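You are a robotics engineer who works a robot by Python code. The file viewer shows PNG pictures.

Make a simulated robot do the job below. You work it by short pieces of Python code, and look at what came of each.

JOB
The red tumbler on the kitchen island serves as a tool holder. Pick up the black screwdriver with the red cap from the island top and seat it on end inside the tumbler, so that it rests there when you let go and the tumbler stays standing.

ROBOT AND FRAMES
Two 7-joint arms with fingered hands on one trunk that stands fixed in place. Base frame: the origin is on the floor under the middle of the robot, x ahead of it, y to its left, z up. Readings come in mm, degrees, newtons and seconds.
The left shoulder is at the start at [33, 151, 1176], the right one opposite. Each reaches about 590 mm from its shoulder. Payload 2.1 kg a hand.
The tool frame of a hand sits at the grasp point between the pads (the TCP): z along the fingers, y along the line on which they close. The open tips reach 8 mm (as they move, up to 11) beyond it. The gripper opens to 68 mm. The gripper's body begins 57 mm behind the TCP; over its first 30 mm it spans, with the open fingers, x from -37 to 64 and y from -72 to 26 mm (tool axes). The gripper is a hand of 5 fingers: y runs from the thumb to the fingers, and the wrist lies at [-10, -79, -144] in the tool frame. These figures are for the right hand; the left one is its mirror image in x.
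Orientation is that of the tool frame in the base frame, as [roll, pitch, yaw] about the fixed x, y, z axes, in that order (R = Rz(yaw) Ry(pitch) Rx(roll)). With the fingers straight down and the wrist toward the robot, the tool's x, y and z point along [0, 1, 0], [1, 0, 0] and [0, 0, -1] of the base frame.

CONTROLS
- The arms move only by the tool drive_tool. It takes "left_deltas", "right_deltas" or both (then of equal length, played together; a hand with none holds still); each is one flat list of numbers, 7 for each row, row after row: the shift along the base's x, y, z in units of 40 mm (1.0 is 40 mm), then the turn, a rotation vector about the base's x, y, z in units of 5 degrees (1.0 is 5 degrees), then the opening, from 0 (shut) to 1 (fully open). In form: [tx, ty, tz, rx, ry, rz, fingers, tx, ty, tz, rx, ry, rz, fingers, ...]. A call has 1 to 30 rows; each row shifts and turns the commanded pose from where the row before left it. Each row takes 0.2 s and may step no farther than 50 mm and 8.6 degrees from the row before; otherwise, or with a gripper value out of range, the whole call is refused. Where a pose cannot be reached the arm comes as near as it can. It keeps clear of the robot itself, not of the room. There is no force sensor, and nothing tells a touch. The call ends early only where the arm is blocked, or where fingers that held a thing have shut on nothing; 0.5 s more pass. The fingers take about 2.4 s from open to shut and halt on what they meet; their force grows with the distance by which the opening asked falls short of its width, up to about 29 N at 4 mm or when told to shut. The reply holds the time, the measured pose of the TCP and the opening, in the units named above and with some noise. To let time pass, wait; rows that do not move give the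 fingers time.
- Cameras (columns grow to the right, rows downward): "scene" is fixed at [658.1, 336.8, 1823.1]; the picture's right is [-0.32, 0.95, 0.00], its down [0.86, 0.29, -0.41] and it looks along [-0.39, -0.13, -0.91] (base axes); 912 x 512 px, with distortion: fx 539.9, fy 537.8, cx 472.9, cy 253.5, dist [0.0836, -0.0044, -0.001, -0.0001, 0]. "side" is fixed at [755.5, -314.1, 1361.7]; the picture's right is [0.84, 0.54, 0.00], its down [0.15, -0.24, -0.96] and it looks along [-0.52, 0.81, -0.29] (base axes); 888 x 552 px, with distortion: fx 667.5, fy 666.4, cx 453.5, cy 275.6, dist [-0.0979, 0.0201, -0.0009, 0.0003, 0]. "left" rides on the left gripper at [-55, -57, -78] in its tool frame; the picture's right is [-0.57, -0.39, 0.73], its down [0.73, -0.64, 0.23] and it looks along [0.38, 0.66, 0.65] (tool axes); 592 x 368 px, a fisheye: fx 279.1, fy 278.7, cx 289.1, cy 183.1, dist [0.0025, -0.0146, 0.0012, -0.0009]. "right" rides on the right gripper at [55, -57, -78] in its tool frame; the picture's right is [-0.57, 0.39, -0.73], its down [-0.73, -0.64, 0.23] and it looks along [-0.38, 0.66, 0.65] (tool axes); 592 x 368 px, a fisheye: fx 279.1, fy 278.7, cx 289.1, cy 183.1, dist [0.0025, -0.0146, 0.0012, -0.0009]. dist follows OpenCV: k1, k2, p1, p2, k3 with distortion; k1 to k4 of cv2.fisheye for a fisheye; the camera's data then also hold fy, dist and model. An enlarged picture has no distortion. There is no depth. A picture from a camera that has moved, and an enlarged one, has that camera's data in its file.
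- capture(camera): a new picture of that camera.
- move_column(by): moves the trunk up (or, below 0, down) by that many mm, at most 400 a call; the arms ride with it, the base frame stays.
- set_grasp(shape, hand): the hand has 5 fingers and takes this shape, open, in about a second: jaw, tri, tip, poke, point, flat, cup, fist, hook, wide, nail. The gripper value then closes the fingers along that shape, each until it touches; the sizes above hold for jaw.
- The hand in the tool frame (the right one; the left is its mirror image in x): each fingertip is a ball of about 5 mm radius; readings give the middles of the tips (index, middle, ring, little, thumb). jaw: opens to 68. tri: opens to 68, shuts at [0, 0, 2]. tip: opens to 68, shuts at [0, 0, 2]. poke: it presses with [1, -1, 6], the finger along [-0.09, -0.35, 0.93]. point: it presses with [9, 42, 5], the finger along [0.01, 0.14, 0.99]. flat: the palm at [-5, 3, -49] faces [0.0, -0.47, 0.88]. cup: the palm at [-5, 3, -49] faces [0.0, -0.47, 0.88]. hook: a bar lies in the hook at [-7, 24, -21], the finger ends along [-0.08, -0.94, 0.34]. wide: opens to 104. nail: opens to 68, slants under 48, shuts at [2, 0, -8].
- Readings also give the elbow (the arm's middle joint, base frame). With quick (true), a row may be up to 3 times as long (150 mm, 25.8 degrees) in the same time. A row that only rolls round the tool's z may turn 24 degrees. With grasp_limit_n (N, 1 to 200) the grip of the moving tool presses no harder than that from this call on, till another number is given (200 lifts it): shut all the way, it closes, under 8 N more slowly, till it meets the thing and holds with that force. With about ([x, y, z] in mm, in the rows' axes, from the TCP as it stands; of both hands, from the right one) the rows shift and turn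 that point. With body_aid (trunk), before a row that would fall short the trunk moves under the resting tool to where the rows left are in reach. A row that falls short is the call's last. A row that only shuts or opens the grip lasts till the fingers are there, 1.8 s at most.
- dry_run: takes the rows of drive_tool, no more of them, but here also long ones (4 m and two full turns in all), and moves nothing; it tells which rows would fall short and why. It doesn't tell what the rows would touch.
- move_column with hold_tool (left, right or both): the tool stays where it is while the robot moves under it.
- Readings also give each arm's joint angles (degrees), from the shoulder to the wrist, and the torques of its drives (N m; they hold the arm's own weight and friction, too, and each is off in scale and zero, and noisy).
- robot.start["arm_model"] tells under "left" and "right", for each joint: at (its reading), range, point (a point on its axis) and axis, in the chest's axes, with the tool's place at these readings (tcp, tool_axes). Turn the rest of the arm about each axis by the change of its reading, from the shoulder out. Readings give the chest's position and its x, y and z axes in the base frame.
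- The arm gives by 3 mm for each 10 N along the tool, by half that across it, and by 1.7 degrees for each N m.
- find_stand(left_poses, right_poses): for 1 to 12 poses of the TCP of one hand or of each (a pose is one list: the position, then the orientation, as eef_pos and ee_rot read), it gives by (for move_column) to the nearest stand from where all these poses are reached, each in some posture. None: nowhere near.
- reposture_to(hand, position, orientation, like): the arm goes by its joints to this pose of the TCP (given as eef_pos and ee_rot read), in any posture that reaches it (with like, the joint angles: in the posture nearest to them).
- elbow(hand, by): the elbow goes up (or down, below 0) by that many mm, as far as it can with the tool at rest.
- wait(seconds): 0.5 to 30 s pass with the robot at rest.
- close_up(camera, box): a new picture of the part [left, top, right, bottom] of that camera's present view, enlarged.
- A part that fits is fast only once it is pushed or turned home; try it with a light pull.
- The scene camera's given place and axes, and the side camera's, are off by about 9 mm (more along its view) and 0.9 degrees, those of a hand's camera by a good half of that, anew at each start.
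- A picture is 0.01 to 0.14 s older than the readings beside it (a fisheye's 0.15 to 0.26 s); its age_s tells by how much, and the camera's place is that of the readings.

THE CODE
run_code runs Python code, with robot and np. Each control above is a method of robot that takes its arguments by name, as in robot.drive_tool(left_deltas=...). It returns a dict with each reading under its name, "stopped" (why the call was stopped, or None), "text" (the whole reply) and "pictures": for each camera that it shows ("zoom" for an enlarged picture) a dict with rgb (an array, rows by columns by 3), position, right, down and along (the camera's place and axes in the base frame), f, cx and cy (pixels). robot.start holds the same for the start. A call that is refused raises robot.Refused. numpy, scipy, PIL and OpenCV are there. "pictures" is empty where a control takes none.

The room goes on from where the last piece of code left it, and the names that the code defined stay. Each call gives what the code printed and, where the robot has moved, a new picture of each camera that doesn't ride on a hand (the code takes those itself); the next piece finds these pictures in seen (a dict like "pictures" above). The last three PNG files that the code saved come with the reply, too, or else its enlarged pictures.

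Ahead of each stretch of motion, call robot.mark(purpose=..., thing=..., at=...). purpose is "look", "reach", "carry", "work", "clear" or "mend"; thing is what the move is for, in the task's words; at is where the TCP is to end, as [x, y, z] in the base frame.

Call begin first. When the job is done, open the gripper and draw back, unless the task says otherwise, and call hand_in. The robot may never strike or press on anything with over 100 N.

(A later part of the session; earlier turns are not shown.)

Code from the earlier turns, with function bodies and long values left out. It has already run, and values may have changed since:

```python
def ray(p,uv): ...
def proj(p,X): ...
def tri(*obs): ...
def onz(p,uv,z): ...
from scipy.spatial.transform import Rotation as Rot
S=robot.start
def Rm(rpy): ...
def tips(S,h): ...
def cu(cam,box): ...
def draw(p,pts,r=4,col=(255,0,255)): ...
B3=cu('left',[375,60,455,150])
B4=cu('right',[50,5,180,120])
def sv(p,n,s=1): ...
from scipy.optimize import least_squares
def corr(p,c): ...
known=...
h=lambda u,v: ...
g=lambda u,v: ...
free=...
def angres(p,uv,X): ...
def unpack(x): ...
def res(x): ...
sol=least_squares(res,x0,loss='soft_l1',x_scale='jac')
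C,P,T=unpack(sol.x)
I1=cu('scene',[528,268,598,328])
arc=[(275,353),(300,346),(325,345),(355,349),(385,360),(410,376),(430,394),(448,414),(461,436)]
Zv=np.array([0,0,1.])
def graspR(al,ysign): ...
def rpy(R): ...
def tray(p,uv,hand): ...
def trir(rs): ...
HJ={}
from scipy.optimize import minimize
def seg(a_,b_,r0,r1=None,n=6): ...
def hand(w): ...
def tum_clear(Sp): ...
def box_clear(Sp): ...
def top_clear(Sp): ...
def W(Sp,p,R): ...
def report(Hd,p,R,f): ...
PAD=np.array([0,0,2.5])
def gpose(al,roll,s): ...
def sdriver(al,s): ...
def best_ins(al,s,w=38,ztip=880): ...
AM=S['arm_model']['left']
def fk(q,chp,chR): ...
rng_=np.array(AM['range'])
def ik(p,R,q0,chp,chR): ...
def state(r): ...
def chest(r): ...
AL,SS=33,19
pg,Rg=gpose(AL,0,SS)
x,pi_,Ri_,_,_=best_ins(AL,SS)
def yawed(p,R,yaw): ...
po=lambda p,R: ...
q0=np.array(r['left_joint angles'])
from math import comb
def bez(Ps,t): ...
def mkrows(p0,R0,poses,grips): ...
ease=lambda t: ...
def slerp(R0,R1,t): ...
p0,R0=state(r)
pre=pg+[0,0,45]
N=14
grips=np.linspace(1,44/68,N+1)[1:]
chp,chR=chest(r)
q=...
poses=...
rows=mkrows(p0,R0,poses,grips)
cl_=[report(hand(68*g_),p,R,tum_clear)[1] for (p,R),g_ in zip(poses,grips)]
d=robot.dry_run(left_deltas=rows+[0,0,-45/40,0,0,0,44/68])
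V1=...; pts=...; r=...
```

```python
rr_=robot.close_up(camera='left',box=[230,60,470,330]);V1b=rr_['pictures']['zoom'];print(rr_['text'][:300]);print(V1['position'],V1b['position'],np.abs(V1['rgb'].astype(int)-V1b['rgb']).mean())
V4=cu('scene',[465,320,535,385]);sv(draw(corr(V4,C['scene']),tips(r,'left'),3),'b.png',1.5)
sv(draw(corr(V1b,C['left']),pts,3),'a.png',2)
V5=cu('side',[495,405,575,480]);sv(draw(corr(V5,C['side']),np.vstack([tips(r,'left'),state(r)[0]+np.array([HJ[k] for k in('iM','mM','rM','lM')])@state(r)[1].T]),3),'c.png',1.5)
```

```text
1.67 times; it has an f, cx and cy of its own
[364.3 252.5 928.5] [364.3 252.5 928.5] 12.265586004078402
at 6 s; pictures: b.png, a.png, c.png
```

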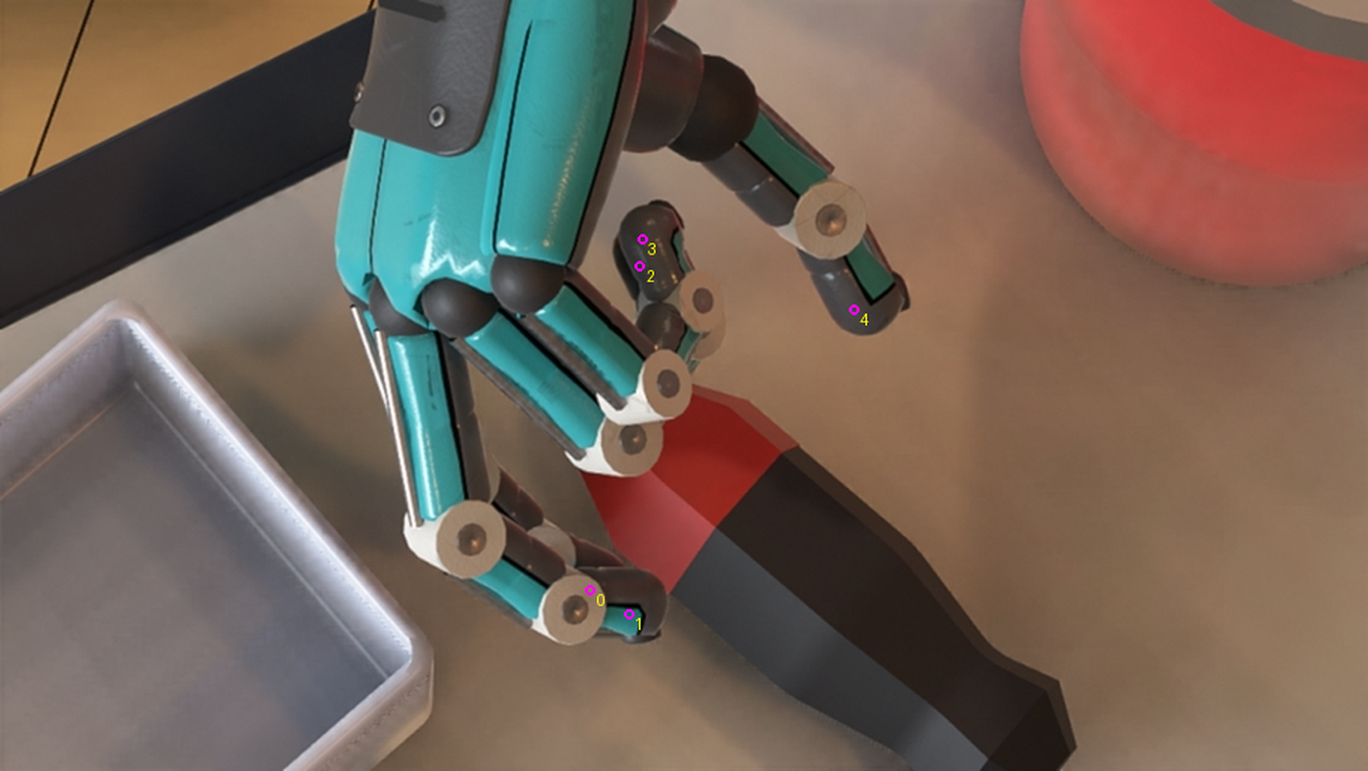

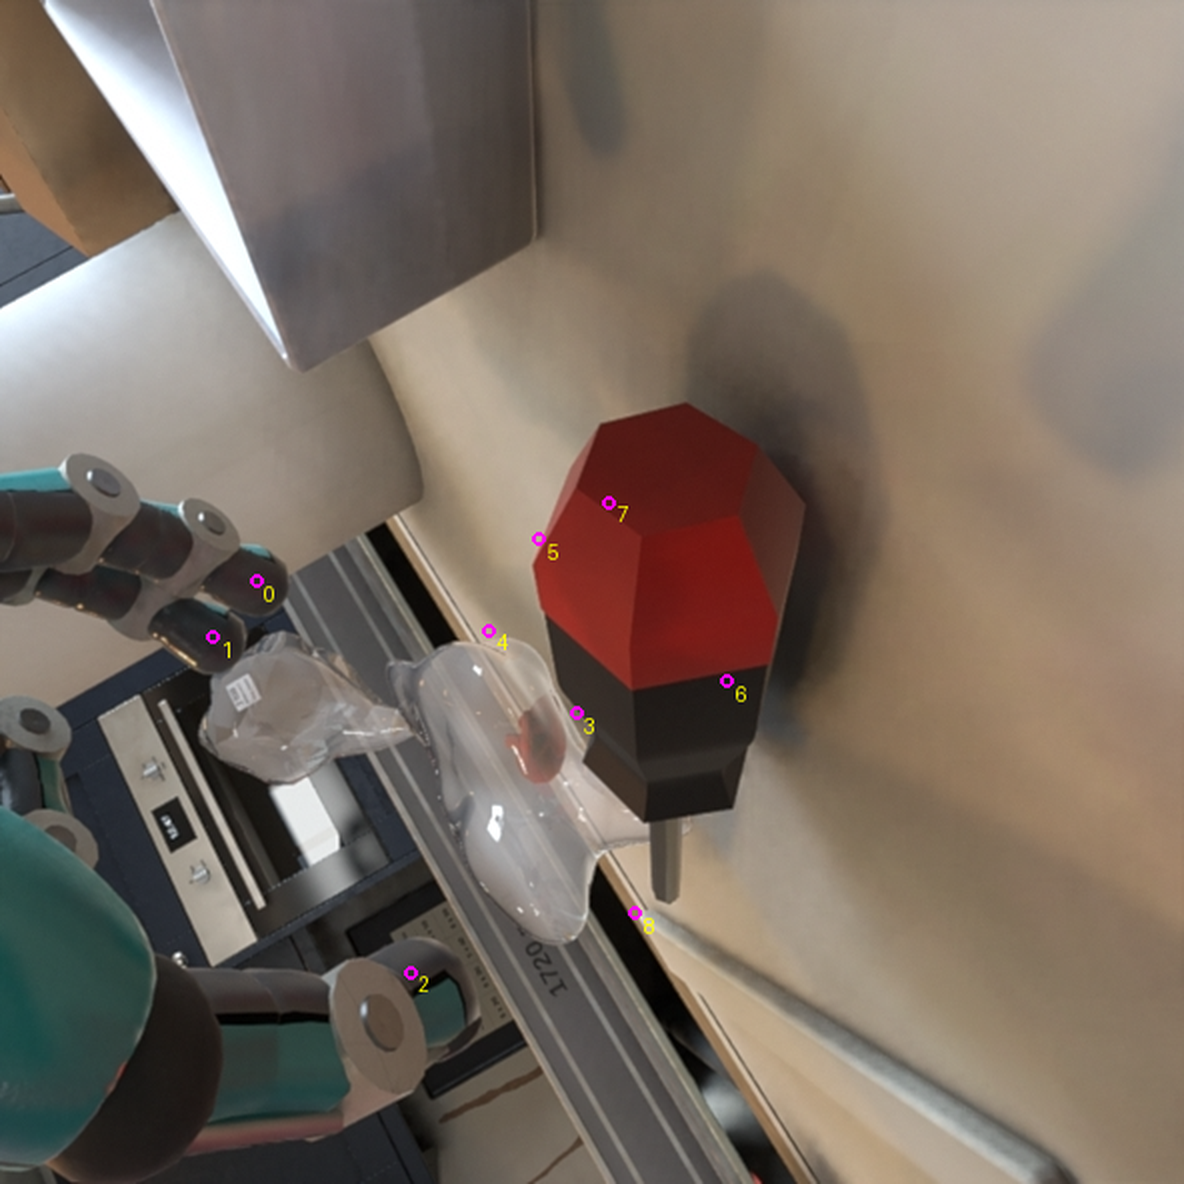

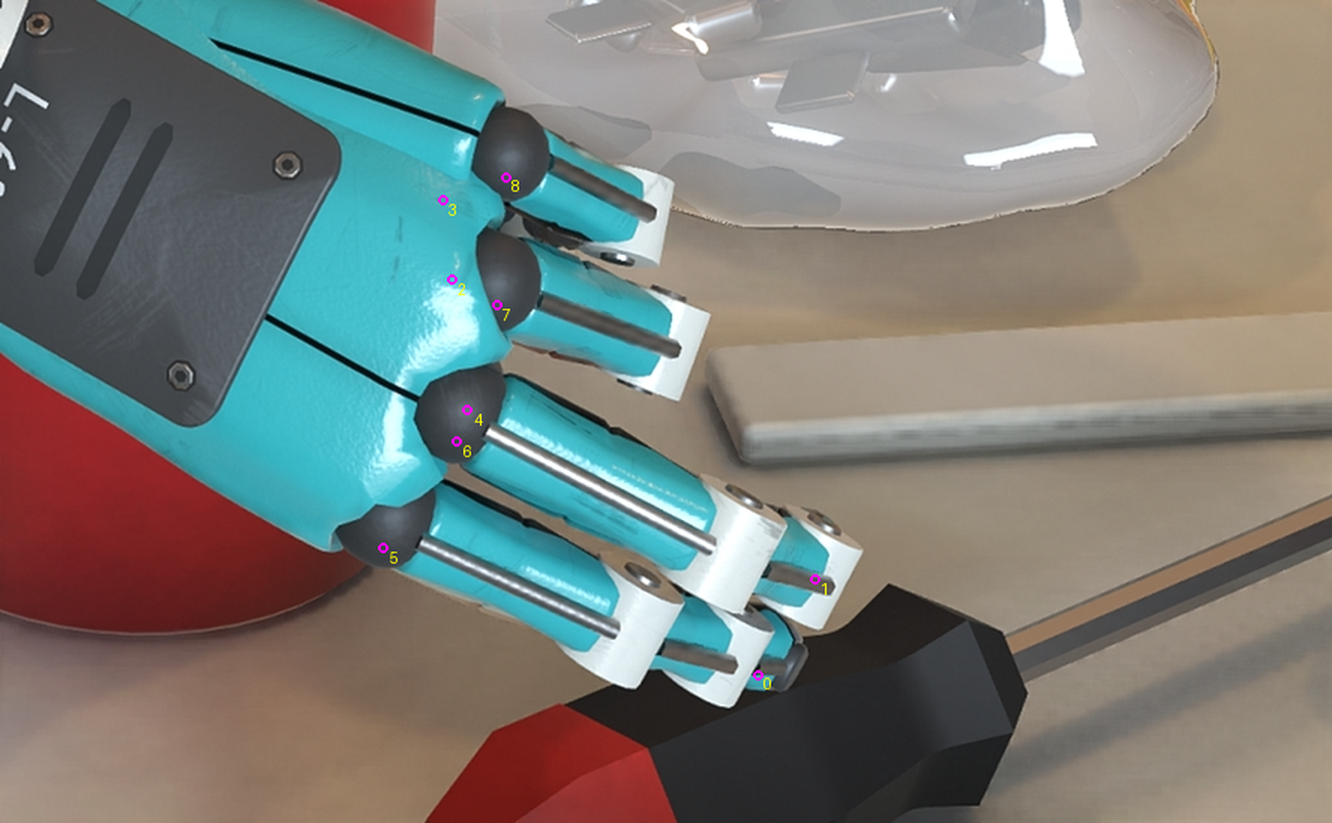

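```python
TL2=tips(r,'left');p1,R1=state(r);M=lambda k:p1+R1@HJ[k]
f15=lambda u,v:(u/1.5,v/1.5)
known+=[('scene',V4,f15(862,298),TL2[4]),('scene',V4,f15(634,603),TL2[1]),('scene',V4,f15(650,232),TL2[3]),('scene',V4,f15(530,277),M('lM')),('scene',V4,f15(459,300),M('rM')),
('side',V5,f15(510,153),M('lM')),('side',V5,f15(498,280),M('rM')),('side',V5,f15(461,413),M('mM')),('side',V5,f15(386,521),M('iM')),('side',V5,f15(762,650),TL2[0]),
('left',V1,h(250,580),TL2[0]),('left',V1,h(210,637),TL2[1]),('left',V1,h(418,993),TL2[4])]
free['capTL'].append(('left',V1,h(632,690)));free['capTR'].append(('left',V1,h(545,612)));free['capL'].append(('left',V1,h(766,665)))
free['end'].append(('left',V1,h(666,470)));free['B'].append(('left',V1,h(292,365)));free['tip'].append(('left',V1,h(666,903)))
Pold={k:v.copy() for k,v in P.items()}
sol=least_squares(res,sol.x,loss='soft_l1',x_scale='jac');C,P,T=unpack(sol.x)
for c in C:print(c,np.round(C[c],2).tolist())
for n in P:print(n,P[n],P[n]-Pold[n],[round(float(np.linalg.norm(angres(corr(p,C[c]),uv,P[n]))),1) for c,p,uv in free[n]])
print('tumbler',T)
print([round(float(np.linalg.norm(angres(corr(p,C[c]),uv,X))),1) for c,p,uv,X in known])
print('box bottom B',tri((corr(V1,C['left']),h(537,238)),(corr(B3,C['left']),h(440,1090)),(corr(B4,C['right']),h(722,826))))
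```

```text
scene [-1.13, -0.15, 0.29, 0.3, -0.64, 3.96]
side [-0.39, -0.39, 0.17, 0.28, -2.64, -9.55]
left [-0.96, 0.88, 0.02, 2.87, -7.73, -0.28]
right [-0.24, -0.24, -0.36, 0.72, -3.23, -7.5]
A [458.1 230.7 906.7] [-0.3 -0.5 -4.5] [0.8, 0.5, 0.2, 0.4]
B [492.2 287.1 906.7] [-0.1  0.1 -5.3] [0.2, 0.4, 0.5, 0.7, 0.4]
C [600.6 223.5 905.2] [ 0.7 -0.4 -5.5] [0.5, 0.2, 0.7]
D [566.4 166.4 906.4] [ 0.5 -0.8 -5. ] [0.2, 0.2, 0.4]
Abot [457.4 230.1 867.8] [-0.6 -0.7 -4.8] [0.2, 0.4, 0.3]
tip [507.  449.2 881.8] [-0.3  1.8 -7. ] [1.8, 1.3, 0.5, 0.6]
shaft [478.7 377.4 884.4] [-0.2  0.4 -5.4] [0.9, 0.9]
capTL [445.9 326.7 894. ] [-0.5  0.1 -5.5] [0.4, 0.4, 0.0, 0.5, 0.7]
capTR [459.6 320.7 896.3] [-0.6  0.5 -5.9] [0.1, 0.4, 0.4, 2.1, 0.9]
capR [468.  317.4 884.1] [-0.2  0.  -5. ] [0.1, 0.1]
capL [441.1 329.2 879.1] [-1.2 -0.6 -3.6] [0.2, 0.4, 0.5]
end [445.2 302.2 882.3] [-0.5 -0.3 -5.2] [0.4, 0.7, 0.2, 0.5]
strip1 [423.8 423.7 873.2] [-0.7  0.7 -5.5] [0.8, 0.8]
strip2 [411.1 439.7 872.5] [-0.8  0.8 -5.5] [0.6, 0.6]
dot [217.6 504.5 868. ] [-2.   0.9 -5.2] [0.5, 0.4, 0.2]
roll [ 685.1  348.5 1121.5] [ 1.9  1.6 -4.7] [0.5, 0.8, 0.4]
tumbler [ 360.5  376.6 1047.5   46.5   41.3]
[1.1, 1.0, 0.5, 0.8, 0.4, 1.2, 0.8, 0.7, 1.5, 1.3, 0.6, 0.8, 0.6, 0.6, 0.5, 0.5, 0.4, 1.3, 0.2, 1.6, 0.9, 0.6, 0.3, 0.2, 1.4, 0.9, 0.9, 0.3, 0.4, 0.8, 0.7, 0.5, 0.7, 1.2, 1.0, 0.5, 1.2]
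box bottom B (array([490.4, 287.8, 867.1]), [0.2, 0.5, 0.7])
at 6 s; pictures: none, as the robot has not moved
```

```python
ZT=867.7;E=P['end'].copy();ax=P['tip']-E;L=np.linalg.norm(ax);a=np.array([ax[0],ax[1],0]);a/=np.linalg.norm(a);nn=np.cross(a,Zv)
cmid=(P['capR']+P['capL'])/2;print(L,(cmid-E)@nn,cmid[2])
def gpose(al,roll,s):
    R=Rot.from_rotvec(a*np.radians(roll)).as_matrix()@graspR(al,1)
    c=E+a*s+nn*0.2;c[2]=881.8
    return c-R@PAD,R
pg,Rg=gpose(AL,0,SS);print(pg,rpy(Rg))
robot.mark(purpose='reach',thing='black screwdriver with the red cap',at=[float(v) for v in pg.round(0)])
p0,R0=state(r);poses=[]
for tz,txy in zip((.25,.52,.76,.92,1),(.6,1,1,1,1)):
    poses.append((p0+(pg-p0)*[txy,txy,tz],slerp(R0,Rg,txy)))
r=robot.drive_tool(left_deltas=mkrows(p0,R0,poses,[40/68]*5))
def brief(r): print(r['stopped'],{k:r[k] for k in('clock','left_eef_pos','left_ee_rot','left_gripper_width','left_fingertips','left_joint angles','left_joint torques','left_elbow','chest position')})
brief(r)
V1=cu('left',[200,100,420,340]);V2=cu('scene',[465,325,545,400]);V3=cu('side',[420,420,600,530])
pts=np.vstack([tips(r,'left')[[0,1,4]],[P[n] for n in('capTL','capTR','capR','capL','end','tip')]])
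sv(draw(corr(V1,C['left']),pts,3),'a.png',1.5);sv(draw(corr(V2,C['scene']),pts,3),'b.png');sv(draw(corr(V3,C['side']),pts,3),'c.png')
```

```text
159.42632724507888 0.41783818115832877 881.5938958620956
[452.  317.7 883.2] [180.  -57.   67.2]
None {'clock': 8.0, 'left_eef_pos': [448.9, 316.9, 884.0], 'left_ee_rot': [179.4, -57.0, 67.8], 'left_gripper_width': 39.0, 'left_fingertips': [[-6.5, 24.0, 1.7], [6.2, 24.7, 1.5], [16.6, -6.1, -37.0], [24.2, -5.6, -41.5], [0.0, -24.6, 2.3]], 'left_joint angles': [-62.4, 132.4, 28.1, 97.4, 12.3, -52.5, 60.9], 'left_joint torques': [5.48, 1.66, 2.2, -1.36, -0.1, -0.22, 0.02], 'left_elbow': [197.6, 305.1, 1112.0], 'chest position': [27.7, 1.4, 1076.1]}
at 8 s; pictures: scene, side, a.png, b.png, c.png
```

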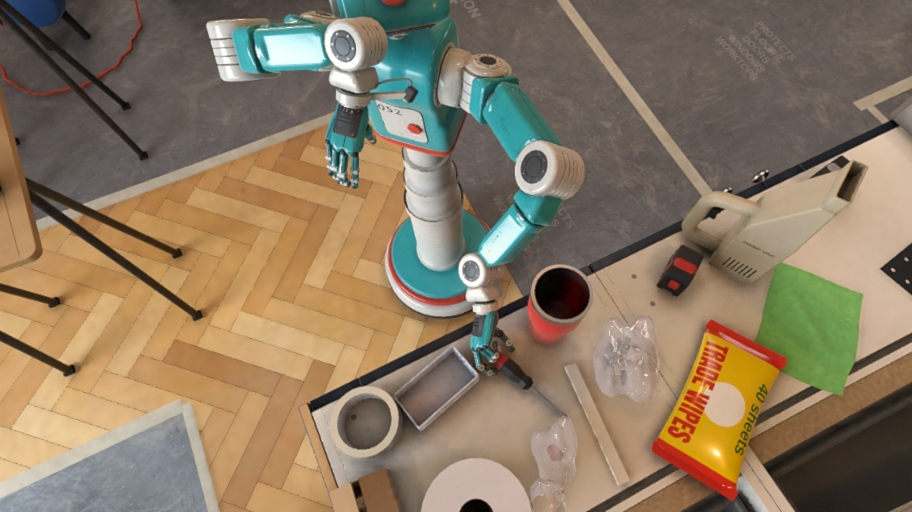

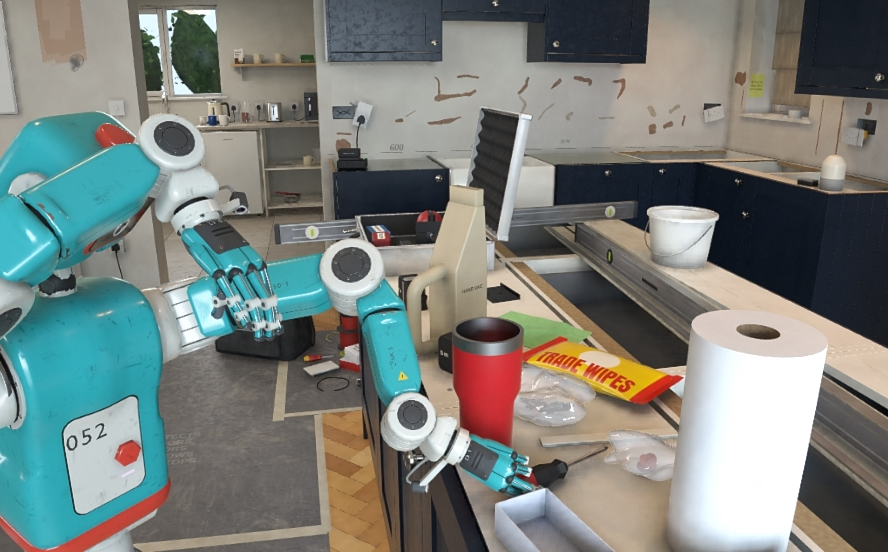

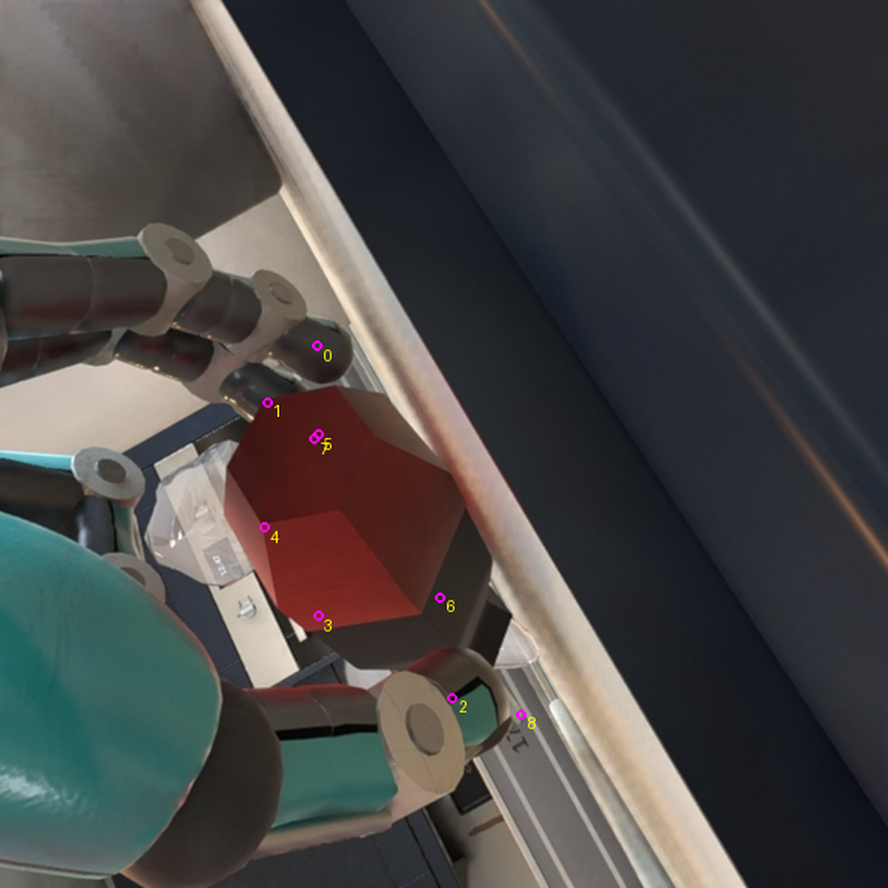

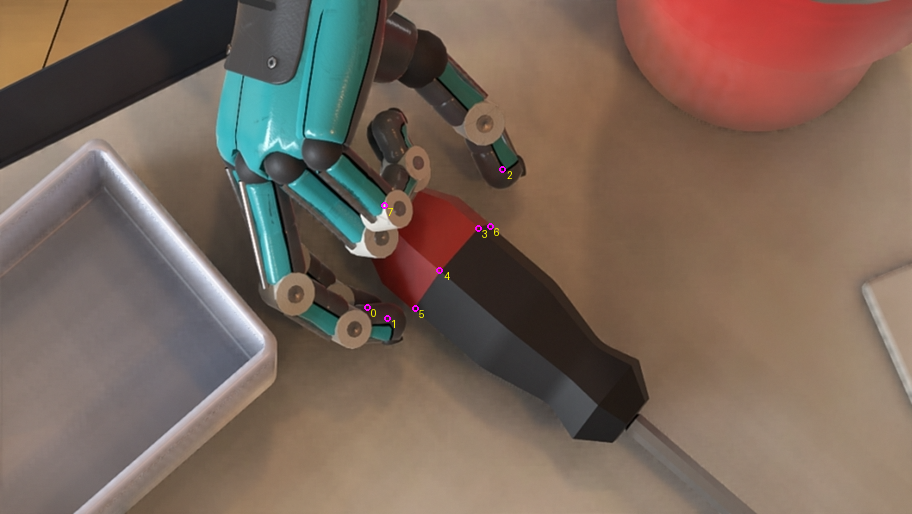

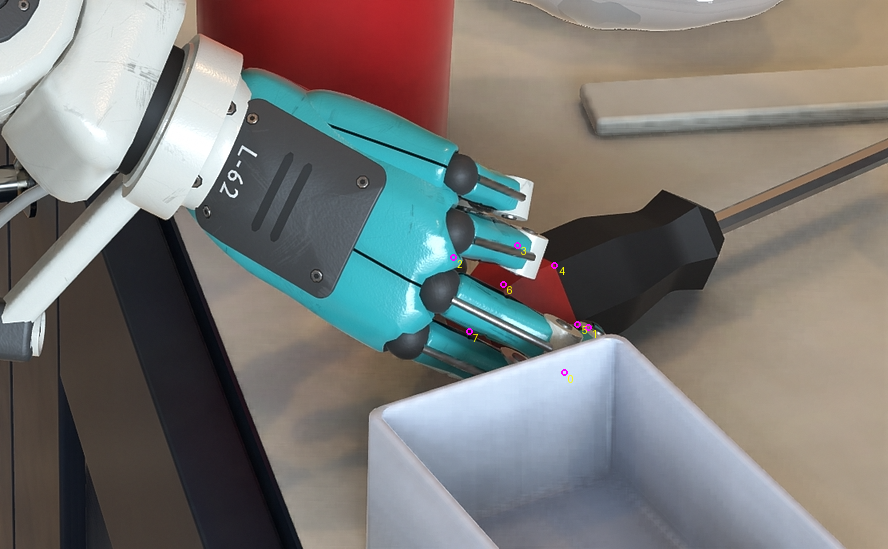

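```python
r=robot.drive_tool(left_deltas=[2.8/40,.8/40,-.4/40,0,0,0,36/68, 0,0,0,0,0,0,0],grasp_limit_n=20);brief(r)
V1=cu('left',[200,100,420,340]);V2=cu('scene',[465,325,585,430]);V3=cu('side',[440,420,630,530])
pts=np.vstack([tips(r,'left')[[0,1,4]],[P[n] for n in('capTL','capTR','capR','capL','end','tip')]])
sv(draw(corr(V1,C['left']),pts,3),'a.png',1.5);sv(draw(corr(V2,C['scene']),pts,3),'b.png');sv(draw(corr(V3,C['side']),pts,3),'c.png')
```

```text
None {'clock': 9.3, 'left_eef_pos': [452.1, 317.9, 884.5], 'left_ee_rot': [179.4, -57.0, 67.8], 'left_gripper_width': 21.6, 'left_fingertips': [[-5.9, 18.3, 2.4], [6.6, 19.2, 1.9], [16.3, -5.2, -38.5], [23.1, -6.2, -43.4], [-1.0, -15.2, 2.3]], 'left_joint angles': [-62.7, 132.8, 28.3, 96.4, 12.7, -51.9, 60.8], 'left_joint torques': [5.25, 2.13, 2.25, -1.53, -0.15, -0.19, 0.05], 'left_elbow': [197.2, 302.8, 1112.8], 'chest position': [27.7, 1.4, 1076.1]}
at 9 s; pictures: scene, side, a.png, b.png, c.png
```

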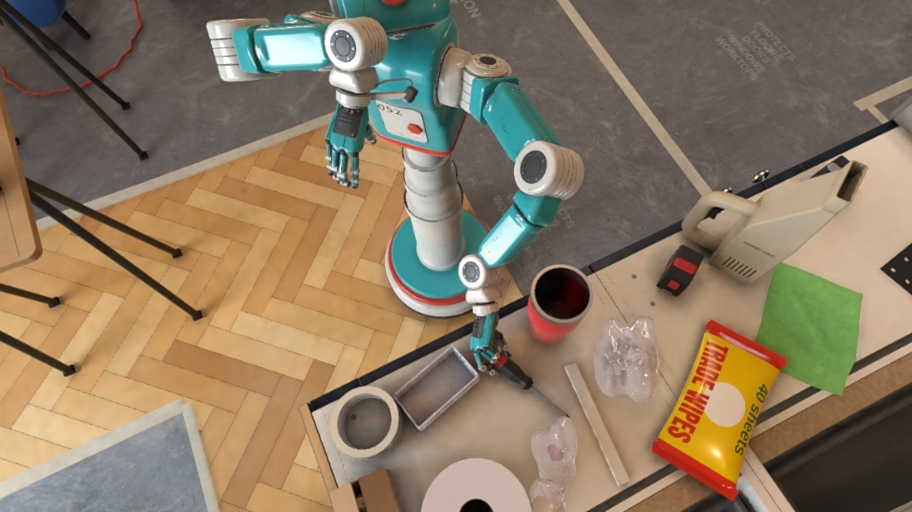

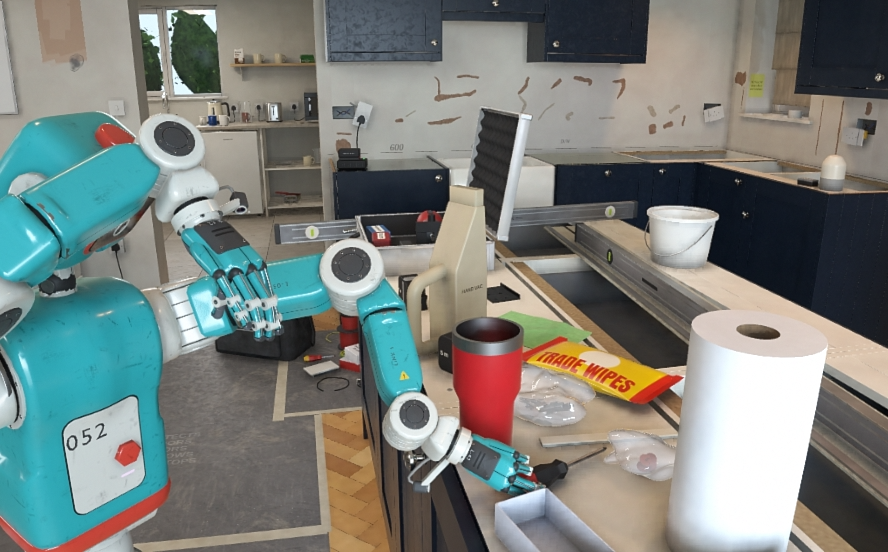

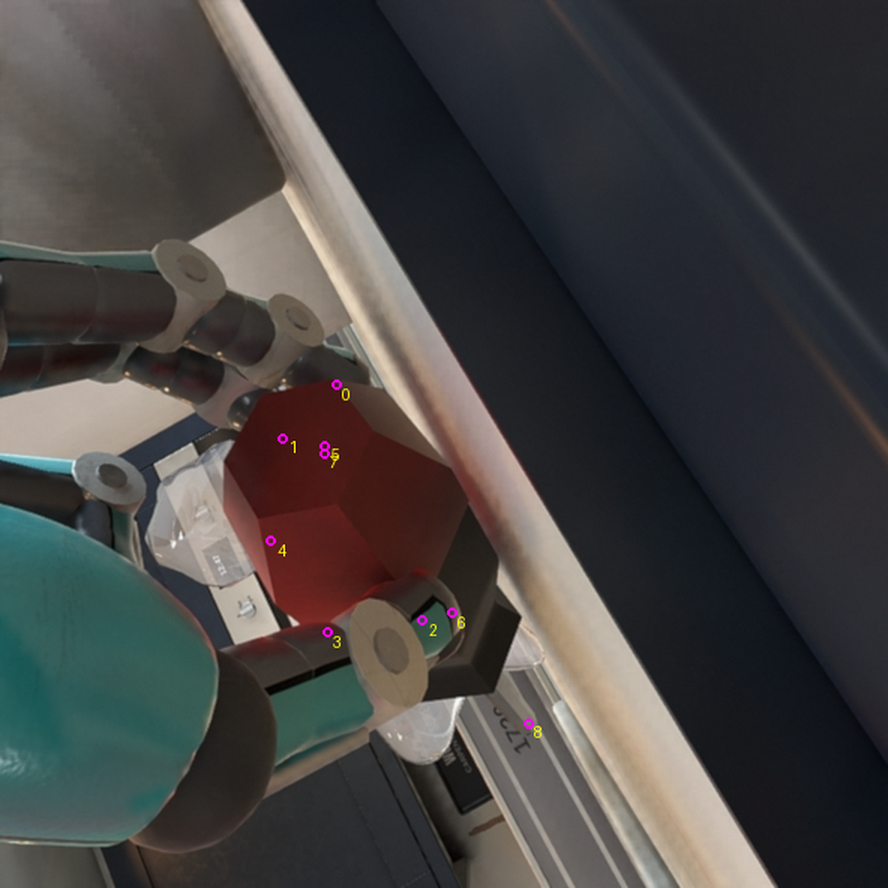

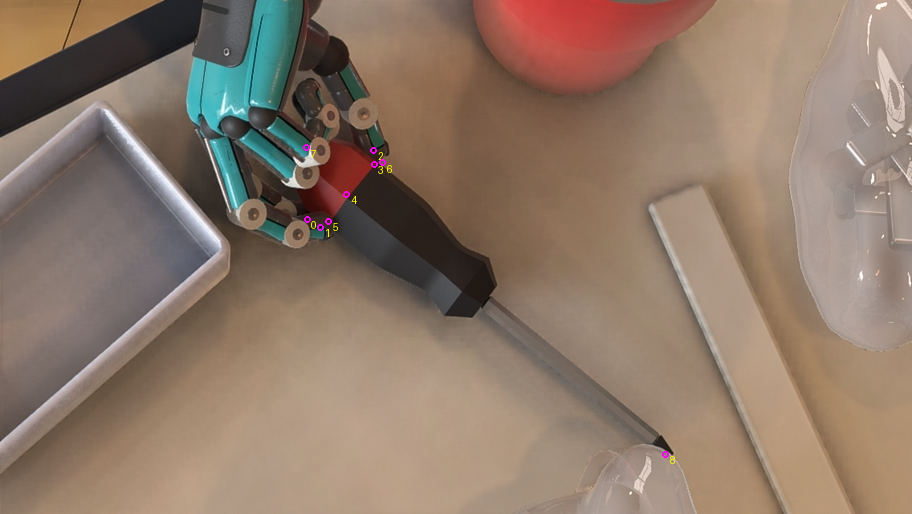

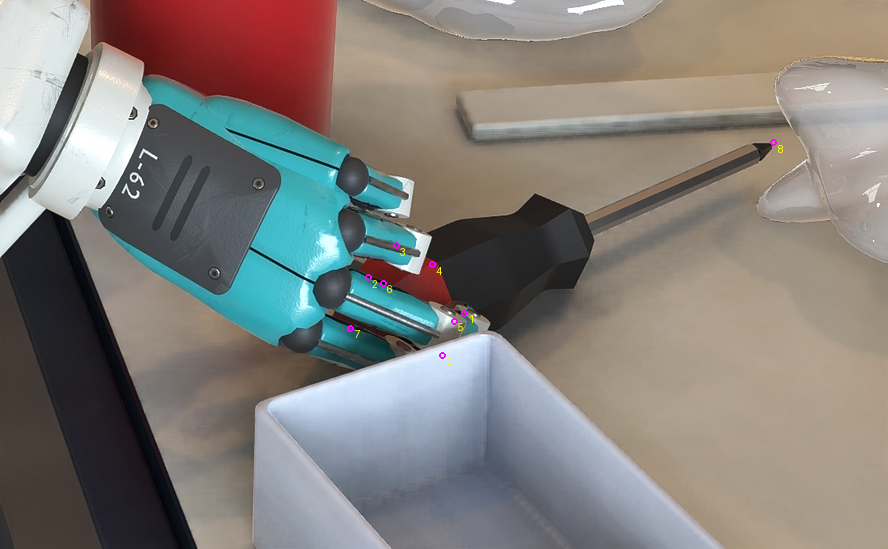

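```python
I1c=corr(I1,C['scene'])
for z in (868,872,876,880,884): print(z,np.array([np.linalg.norm(onz(I1c,uv,z)[:2]-T[:2]) for uv in arc]))
tipw,e=tri((corr(V2,C['scene']),(673,455)),(corr(V3,C['side']),(772,146)));print(tipw,e)
shw,e=tri((corr(V2,C['scene']),(484,301)),(corr(V3,C['side']),(586,224)));print(shw,e)
p0,R0=state(r);tp=R0.T@(tipw-p0);et=R0.T@(E+nn*1.5-p0);print(tp,et,np.linalg.norm(tp-et))
ZF=875.
def tum_clear(Sp):
    rr=np.linalg.norm(Sp[:,:2]-T[:2],axis=1);q=np.c_[rr,Sp[:,2]]
    prof=np.array([(29.5,ZF),(32,946),(39.3,967),(41.2,T[2]),(46.4,T[2]),(44.3,967),(37,946),(34.4,ZT)])
    d=np.full(len(q),1e9)
    for p0,p1 in zip(prof[:-1],prof[1:]):
        t=np.clip((q-p0)@(p1-p0)/((p1-p0)@(p1-p0)),0,1);d=np.minimum(d,np.linalg.norm(q-p0-t[:,None]*(p1-p0),axis=1))
    return d-Sp[:,3]
def sd(et,tp):
    d=(tp-et)/np.linalg.norm(tp-et)
    return np.array(seg(et+d*12,et+d*45,14.8)+seg(et+d*70,et+d*70,13,n=1)+seg(et+d*80,tp-d*3,3,n=12))
def best_ins2(et,tp,Hd,ztip=ZF):
    Sd=sd(et,tp);Hs=np.vstack(list(Hd.values()));d=(tp-et)/np.linalg.norm(tp-et)
    Rb=np.array([[0,1,0],[1,0,0],[0,0,-1.]]).T@Rot.align_vectors([[0,0,1]],[d])[0].as_matrix()
    def pose(x):
        R=Rot.from_rotvec(np.radians([x[2],x[3],0])).as_matrix()@Rb
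        return np.array([T[0]+x[0],T[1]+x[1],ztip])-R@tp,R
    def f(x):
        p,R=pose(x);c=np.r_[tum_clear(W(Hs,p,R)),tum_clear(W(Sd,p,R))-1.5]
        return np.log(np.exp(-c*1.5).sum())/1.5+max(0,np.hypot(x[0],x[1])-22)*3
    o=min((minimize(f,x0_,method='Nelder-Mead',options=dict(initial_simplex=np.vstack([x0_,x0_+np.eye(4)*2]))) for x0_ in(np.array([0,15,13,0.]),np.array([10,17,13,-5.]))),key=lambda o:o.fun)
    p,R=pose(o.x);print(o.x,{k:round(float(tum_clear(W(s,p,R)).min()),1) for k,s in Hd.items()},tum_clear(W(Sd,p,R)).min().round(1));return p,R
pi_,Ri_=best_ins2(et,tp,hand(33))
chp,chR=chest(r)
def carry(yaw,N=22):
    pf,Rf=yawed(pi_,Ri_,yaw)
    tipf=np.r_[T[:2]+((pf+Rf@tp)[:2]-T[:2])*.5,T[2]+22];ptop=tipf-Rf@tp
    poses=[]
    for i in range(1,N+1):
        t=ease(i/N);p=bez([p0,p0+[-4,-14,170],[450,320,1240],ptop],t)
        poses.append((p,slerp(R0,Rf,ease(np.clip((i-2.5)/(N-2.5),0,1)))))
    return poses
for yaw in(20,35,50):
    poses=carry(yaw);q=np.array(r['left_joint angles']);cl_=[]
    for p,R in poses:
        q,e=ik(p,R,q,chp,chR);pts=fk(q,chp,chR)[2];arm=np.array(seg(pts[3],pts[5],38)+seg(pts[5],pts[6],38))
        cl_.append((report(hand(24),p,R,tum_clear)[1],tum_clear(W(sd(et,tp),p,R)).min(),tum_clear(arm).min(),-e))
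    print(yaw,poses[-1][0],np.min(cl_,0),q);print(robot.dry_run(left_deltas=mkrows(p0,R0,poses,[0]*len(poses)))['text'][:500])
```

```text
868 [31.9 32.3 32.4 32.5 32.5 32.1 31.9 32.1 32.1]
872 [30.9 31.1 31.1 31.2 31.  30.8 30.7 30.9 31.1]
876 [29.8 30.  29.8 29.8 29.6 29.4 29.3 29.7 30. ]
880 [28.9 28.8 28.6 28.4 28.2 28.1 28.1 28.6 29. ]
884 [27.9 27.7 27.3 27.1 26.9 26.7 26.8 27.5 28. ]
[505.9 451.9 878.9] [0.2, 0.2]
[478.5 376.7 884.8] [0.9, 0.9]
[ 73.9  -2.1 124.1] [-11.1   1.2 -13.1] 161.54790450213375
[10.6 17.6 13.4 -4.7] {'index': 7.8, 'middle': 3.9, 'thumb': 4.1, 'ring': 12.8, 'little': 4.4, 'palm': 5.3, 'cam': 40.5, 'wrist': 22.7} 6.8
20 [ 361.2  353.3 1210. ] [37.9 32.  30.8 -0. ] [-13.9 127.2  46.2  49.  117.4 -82.2  13.8]
every row is in reach
left fingertips at the last pose, as now bent (base frame): [[380.0, 352.0, 1211.0], [377.0, 364.0, 1208.0], [344.0, 375.0, 1242.0], [341.0, 382.0, 1244.0], [348.0, 346.0, 1207.0]]
35 [ 367.2  354.2 1210. ] [38.8 33.  32.3 -0. ] [-10.6 127.4  43.6  58.6 106.4 -79.6  34.1]
every row is in reach
left fingertips at the last pose, as now bent (base frame): [[386.0, 357.0, 1211.0], [379.0, 368.0, 1208.0], [345.0, 371.0, 1242.0], [340.0, 376.0, 1244.0], [356.0, 344.0, 1207.0]]
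50 [ 372.7  356.7 1210. ] [39.7 33.4 33.6 -0. ] [-11.3 129.9  43.1  62.4  96.8 -81.5  52.1]
every row is in reach
left fingertips at the last pose, as now bent (base frame): [[390.0, 365.0, 1211.0], [380.0, 373.0, 1208.0], [347.0, 367.0, 1242.0], [340.0, 371.0, 1244.0], [364.0, 344.0, 1207.0]]
at 9 s; pictures: scene, side
```

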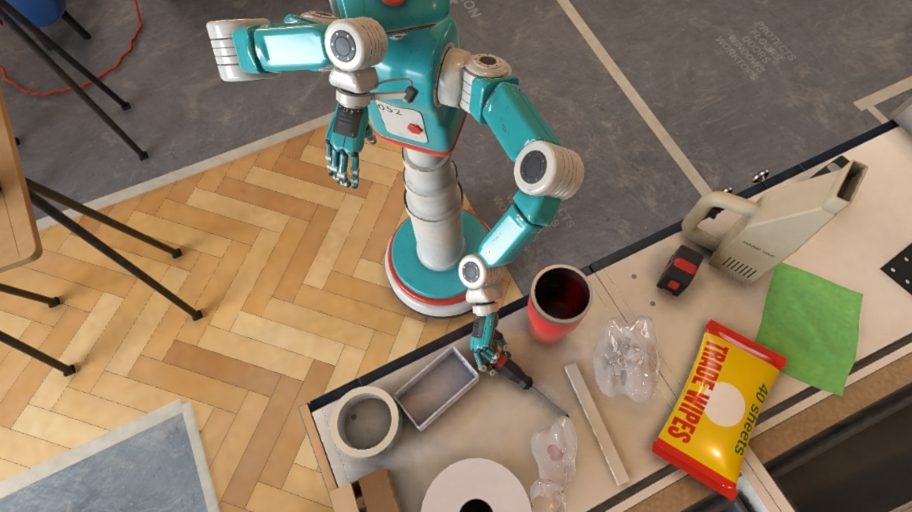

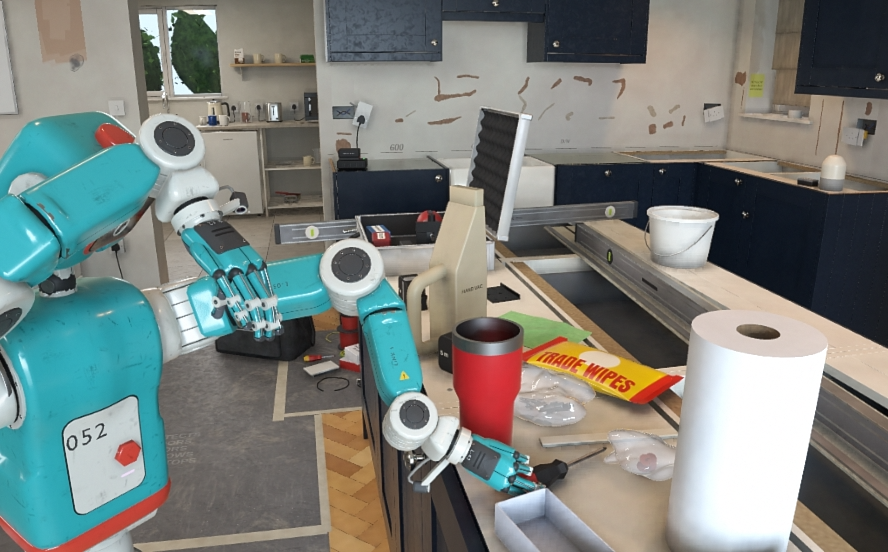

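```python
YAW=20;poses=carry(YAW);rows=mkrows(p0,R0,poses,[0]*len(poses));pf,Rf=yawed(pi_,Ri_,YAW)
print([tuple((p+R@tp).round(0).tolist()) for p,R in poses])
robot.mark(purpose='carry',thing='black screwdriver with the red cap',at=[float(v) for v in pf.round(0)])
r=robot.drive_tool(left_deltas=rows[:7*4]);brief(r)
V1=cu('left',[200,100,420,340]);V2=cu('scene',[465,320,605,440]);V3=cu('side',[440,350,640,500])
p1,R1=state(r);pts=np.vstack([tips(r,'left')[[0,1,4]],p1+R1@et,p1+R1@tp])
sv(draw(corr(V1,C['left']),pts,3),'a.png',1.5);sv(draw(corr(V2,C['scene']),pts,3),'b.png');sv(draw(corr(V3,C['side']),pts,3),'c.png')
```

```text
[(506.0, 451.0, 892.0), (505.0, 450.0, 908.0), (504.0, 449.0, 924.0), (501.0, 449.0, 939.0), (497.0, 448.0, 955.0), (493.0, 447.0, 971.0), (488.0, 446.0, 987.0), (483.0, 445.0, 1003.0), (477.0, 443.0, 1018.0), (470.0, 440.0, 1032.0), (463.0, 437.0, 1044.0), (455.0, 433.0, 1055.0), (446.0, 429.0, 1064.0), (437.0, 424.0, 1071.0), (427.0, 419.0, 1076.0), (417.0, 413.0, 1080.0), (407.0, 408.0, 1081.0), (397.0, 403.0, 1080.0), (387.0, 398.0, 1079.0), (378.0, 393.0, 1076.0), (370.0, 390.0, 1073.0), (362.0, 387.0, 1069.0)]
None {'clock': 10.7, 'left_eef_pos': [451.2, 312.9, 955.7], 'left_ee_rot': [177.0, -54.0, 71.4], 'left_gripper_width': 21.3, 'left_fingertips': [[-5.8, 17.6, 3.0], [7.5, 18.4, 1.8], [16.5, -5.5, -41.8], [24.5, -5.0, -46.5], [-1.1, -15.1, 1.7]], 'left_joint angles': [-44.6, 130.8, 25.8, 102.9, 28.9, -50.0, 48.8], 'left_joint torques': [5.84, 2.59, 2.38, -1.73, -0.38, -0.21, -0.02], 'left_elbow': [171.4, 306.1, 1157.4], 'chest position': [27.7, 1.6, 1076.1]}
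at 11 s; pictures: scene, side, a.png, b.png, c.png
```

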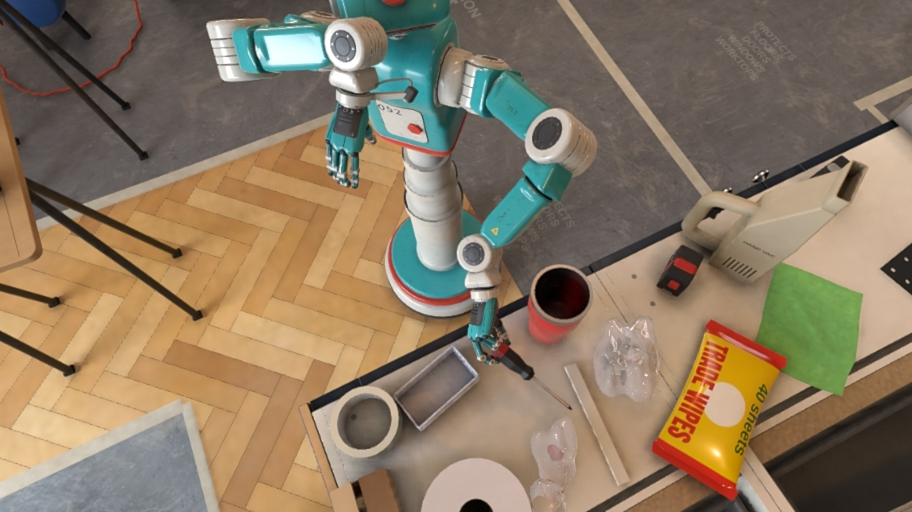

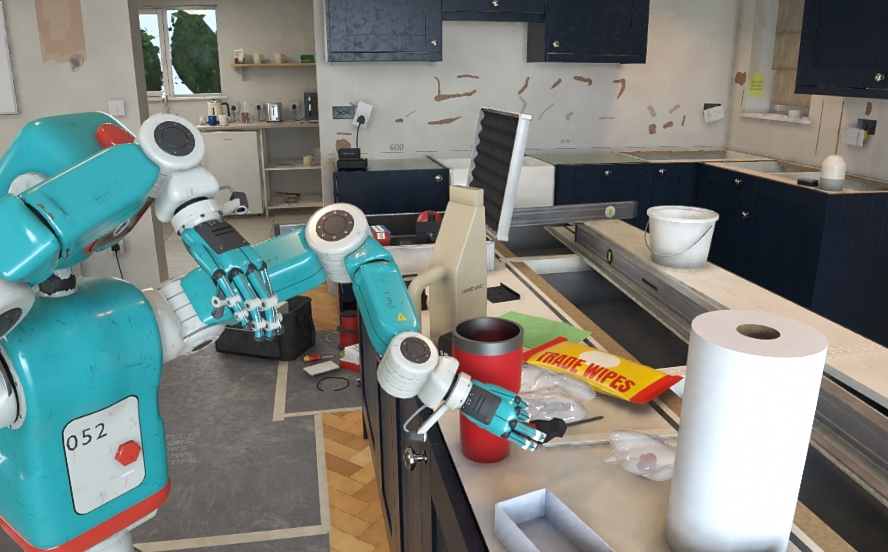

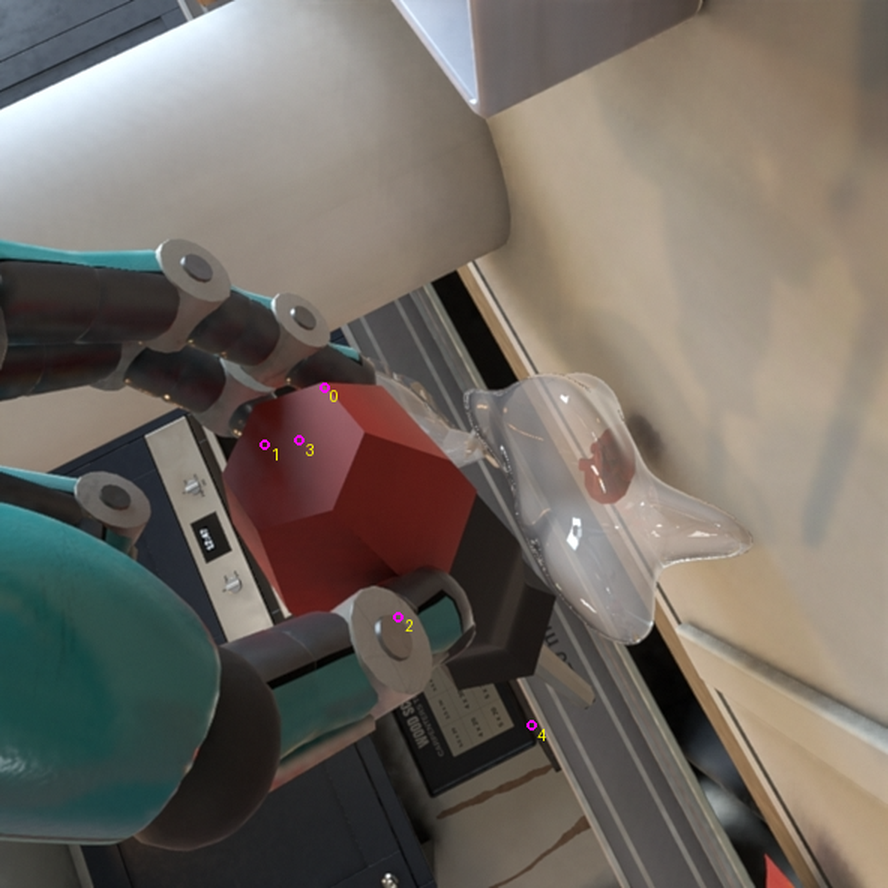

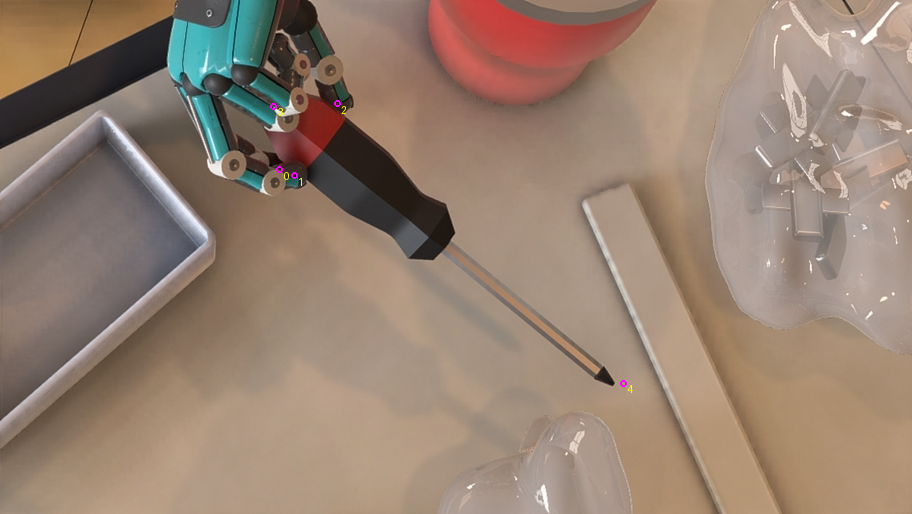

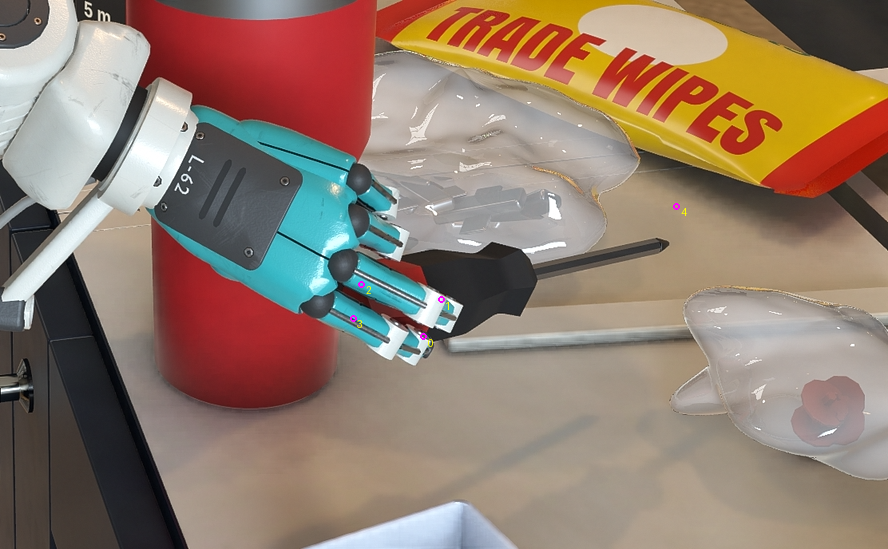

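```python
tipw,e=tri((corr(V2,C['scene']),(614,385)),(corr(V3,C['side']),(669,244)),(corr(V1,C['left']),f15(592,704)));print(tipw,e)
tp=R1.T@(tipw-p1);piv=np.array([-1.5,1,2.3]);et=tp+(piv-tp)/np.linalg.norm(piv-tp)*161.3;print(tp,et)
pi_,Ri_=best_ins2(et,tp,hand(33));pf,Rf=yawed(pi_,Ri_,YAW)
tipf=np.r_[T[:2]+((pf+Rf@tp)[:2]-T[:2])*.5,T[2]+22];ptop=tipf-Rf@tp
rest=poses[4:];n=len(rest);dR=Rf@rest[-1][1].T;dp=ptop-rest[-1][0]
new=[(p+dp*(i+1)/n,slerp(np.eye(3),dR,(i+1)/n)@R) for i,(p,R) in enumerate(rest)]
print(min(tum_clear(W(sd(et,tp),p,R)).min() for p,R in new),'if hanging plumb:',min(tum_clear(np.array(seg(p,p-[0,0,146],3,n=20))).min() for p,R in new))
rows=mkrows(*poses[3],new,[0]*n);d=robot.dry_run(left_deltas=rows);print(d['text'][:100])
if 'every row is in reach' in d['text']:
    r=robot.drive_tool(left_deltas=rows);brief(r);cmd=new[-1];print(cmd[0],rpy(cmd[1]))
    V1=cu('left',[220,100,480,360]);V2=cu('scene',[500,150,640,345]);V3=cu('side',[420,150,560,370])
    p1,R1=state(r);ang=np.linspace(0,2*np.pi,12,endpoint=False);rimp=np.c_[T[0]+T[4]*np.cos(ang),T[1]+T[4]*np.sin(ang),np.full(12,T[2])]
    pts=np.vstack([tips(r,'left')[[0,1,4]],p1+R1@et,p1+R1@tp,rimp])
    sv(draw(corr(V1,C['left']),pts,2),'a.png',2);sv(draw(corr(V2,C['scene']),pts,2),'b.png',1.5);sv(draw(corr(V3,C['side']),pts,2),'c.png',1.5)
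```

```text
[499.4 447.3 926.5] [0.9, 0.1, 0.9]
[ 60.3  -4.1 132.6] [ -8.8   1.6 -13. ]
[ 9.2 16.2 11.1 -4.1] {'index': 10.6, 'middle': 4.2, 'thumb': 4.1, 'ring': 13.0, 'little': 5.7, 'palm': 9.9, 'cam': 44.4, 'wrist': 27.3} 8.6
30.033014593277592 if hanging plumb: 13.66622396986218
every row is in reach
left fingertips at the last pose, as now bent (base frame): [[379.0, 356.0, 12
None {'clock': 15.3, 'left_eef_pos': [359.8, 357.8, 1212.0], 'left_ee_rot': [173.7, 13.5, 107.9], 'left_gripper_width': 21.0, 'left_fingertips': [[-5.0, 17.7, 2.7], [6.4, 17.3, 3.1], [16.6, -4.0, -43.5], [24.1, -4.6, -46.6], [0.9, -15.2, 1.0]], 'left_joint angles': [-11.6, 129.4, 42.0, 49.8, 117.2, -82.1, 12.2], 'left_joint torques': [3.82, 4.99, 2.1, -1.03, 0.04, 0.25, 0.09], 'left_elbow': [104.6, 308.8, 1211.4], 'chest position': [25.9, 1.6, 1075.7]}
[ 360.2  357.7 1212.4] [173.7  14.1 108.1]
at 15 s; pictures: scene, side, a.png, b.png, c.png
```

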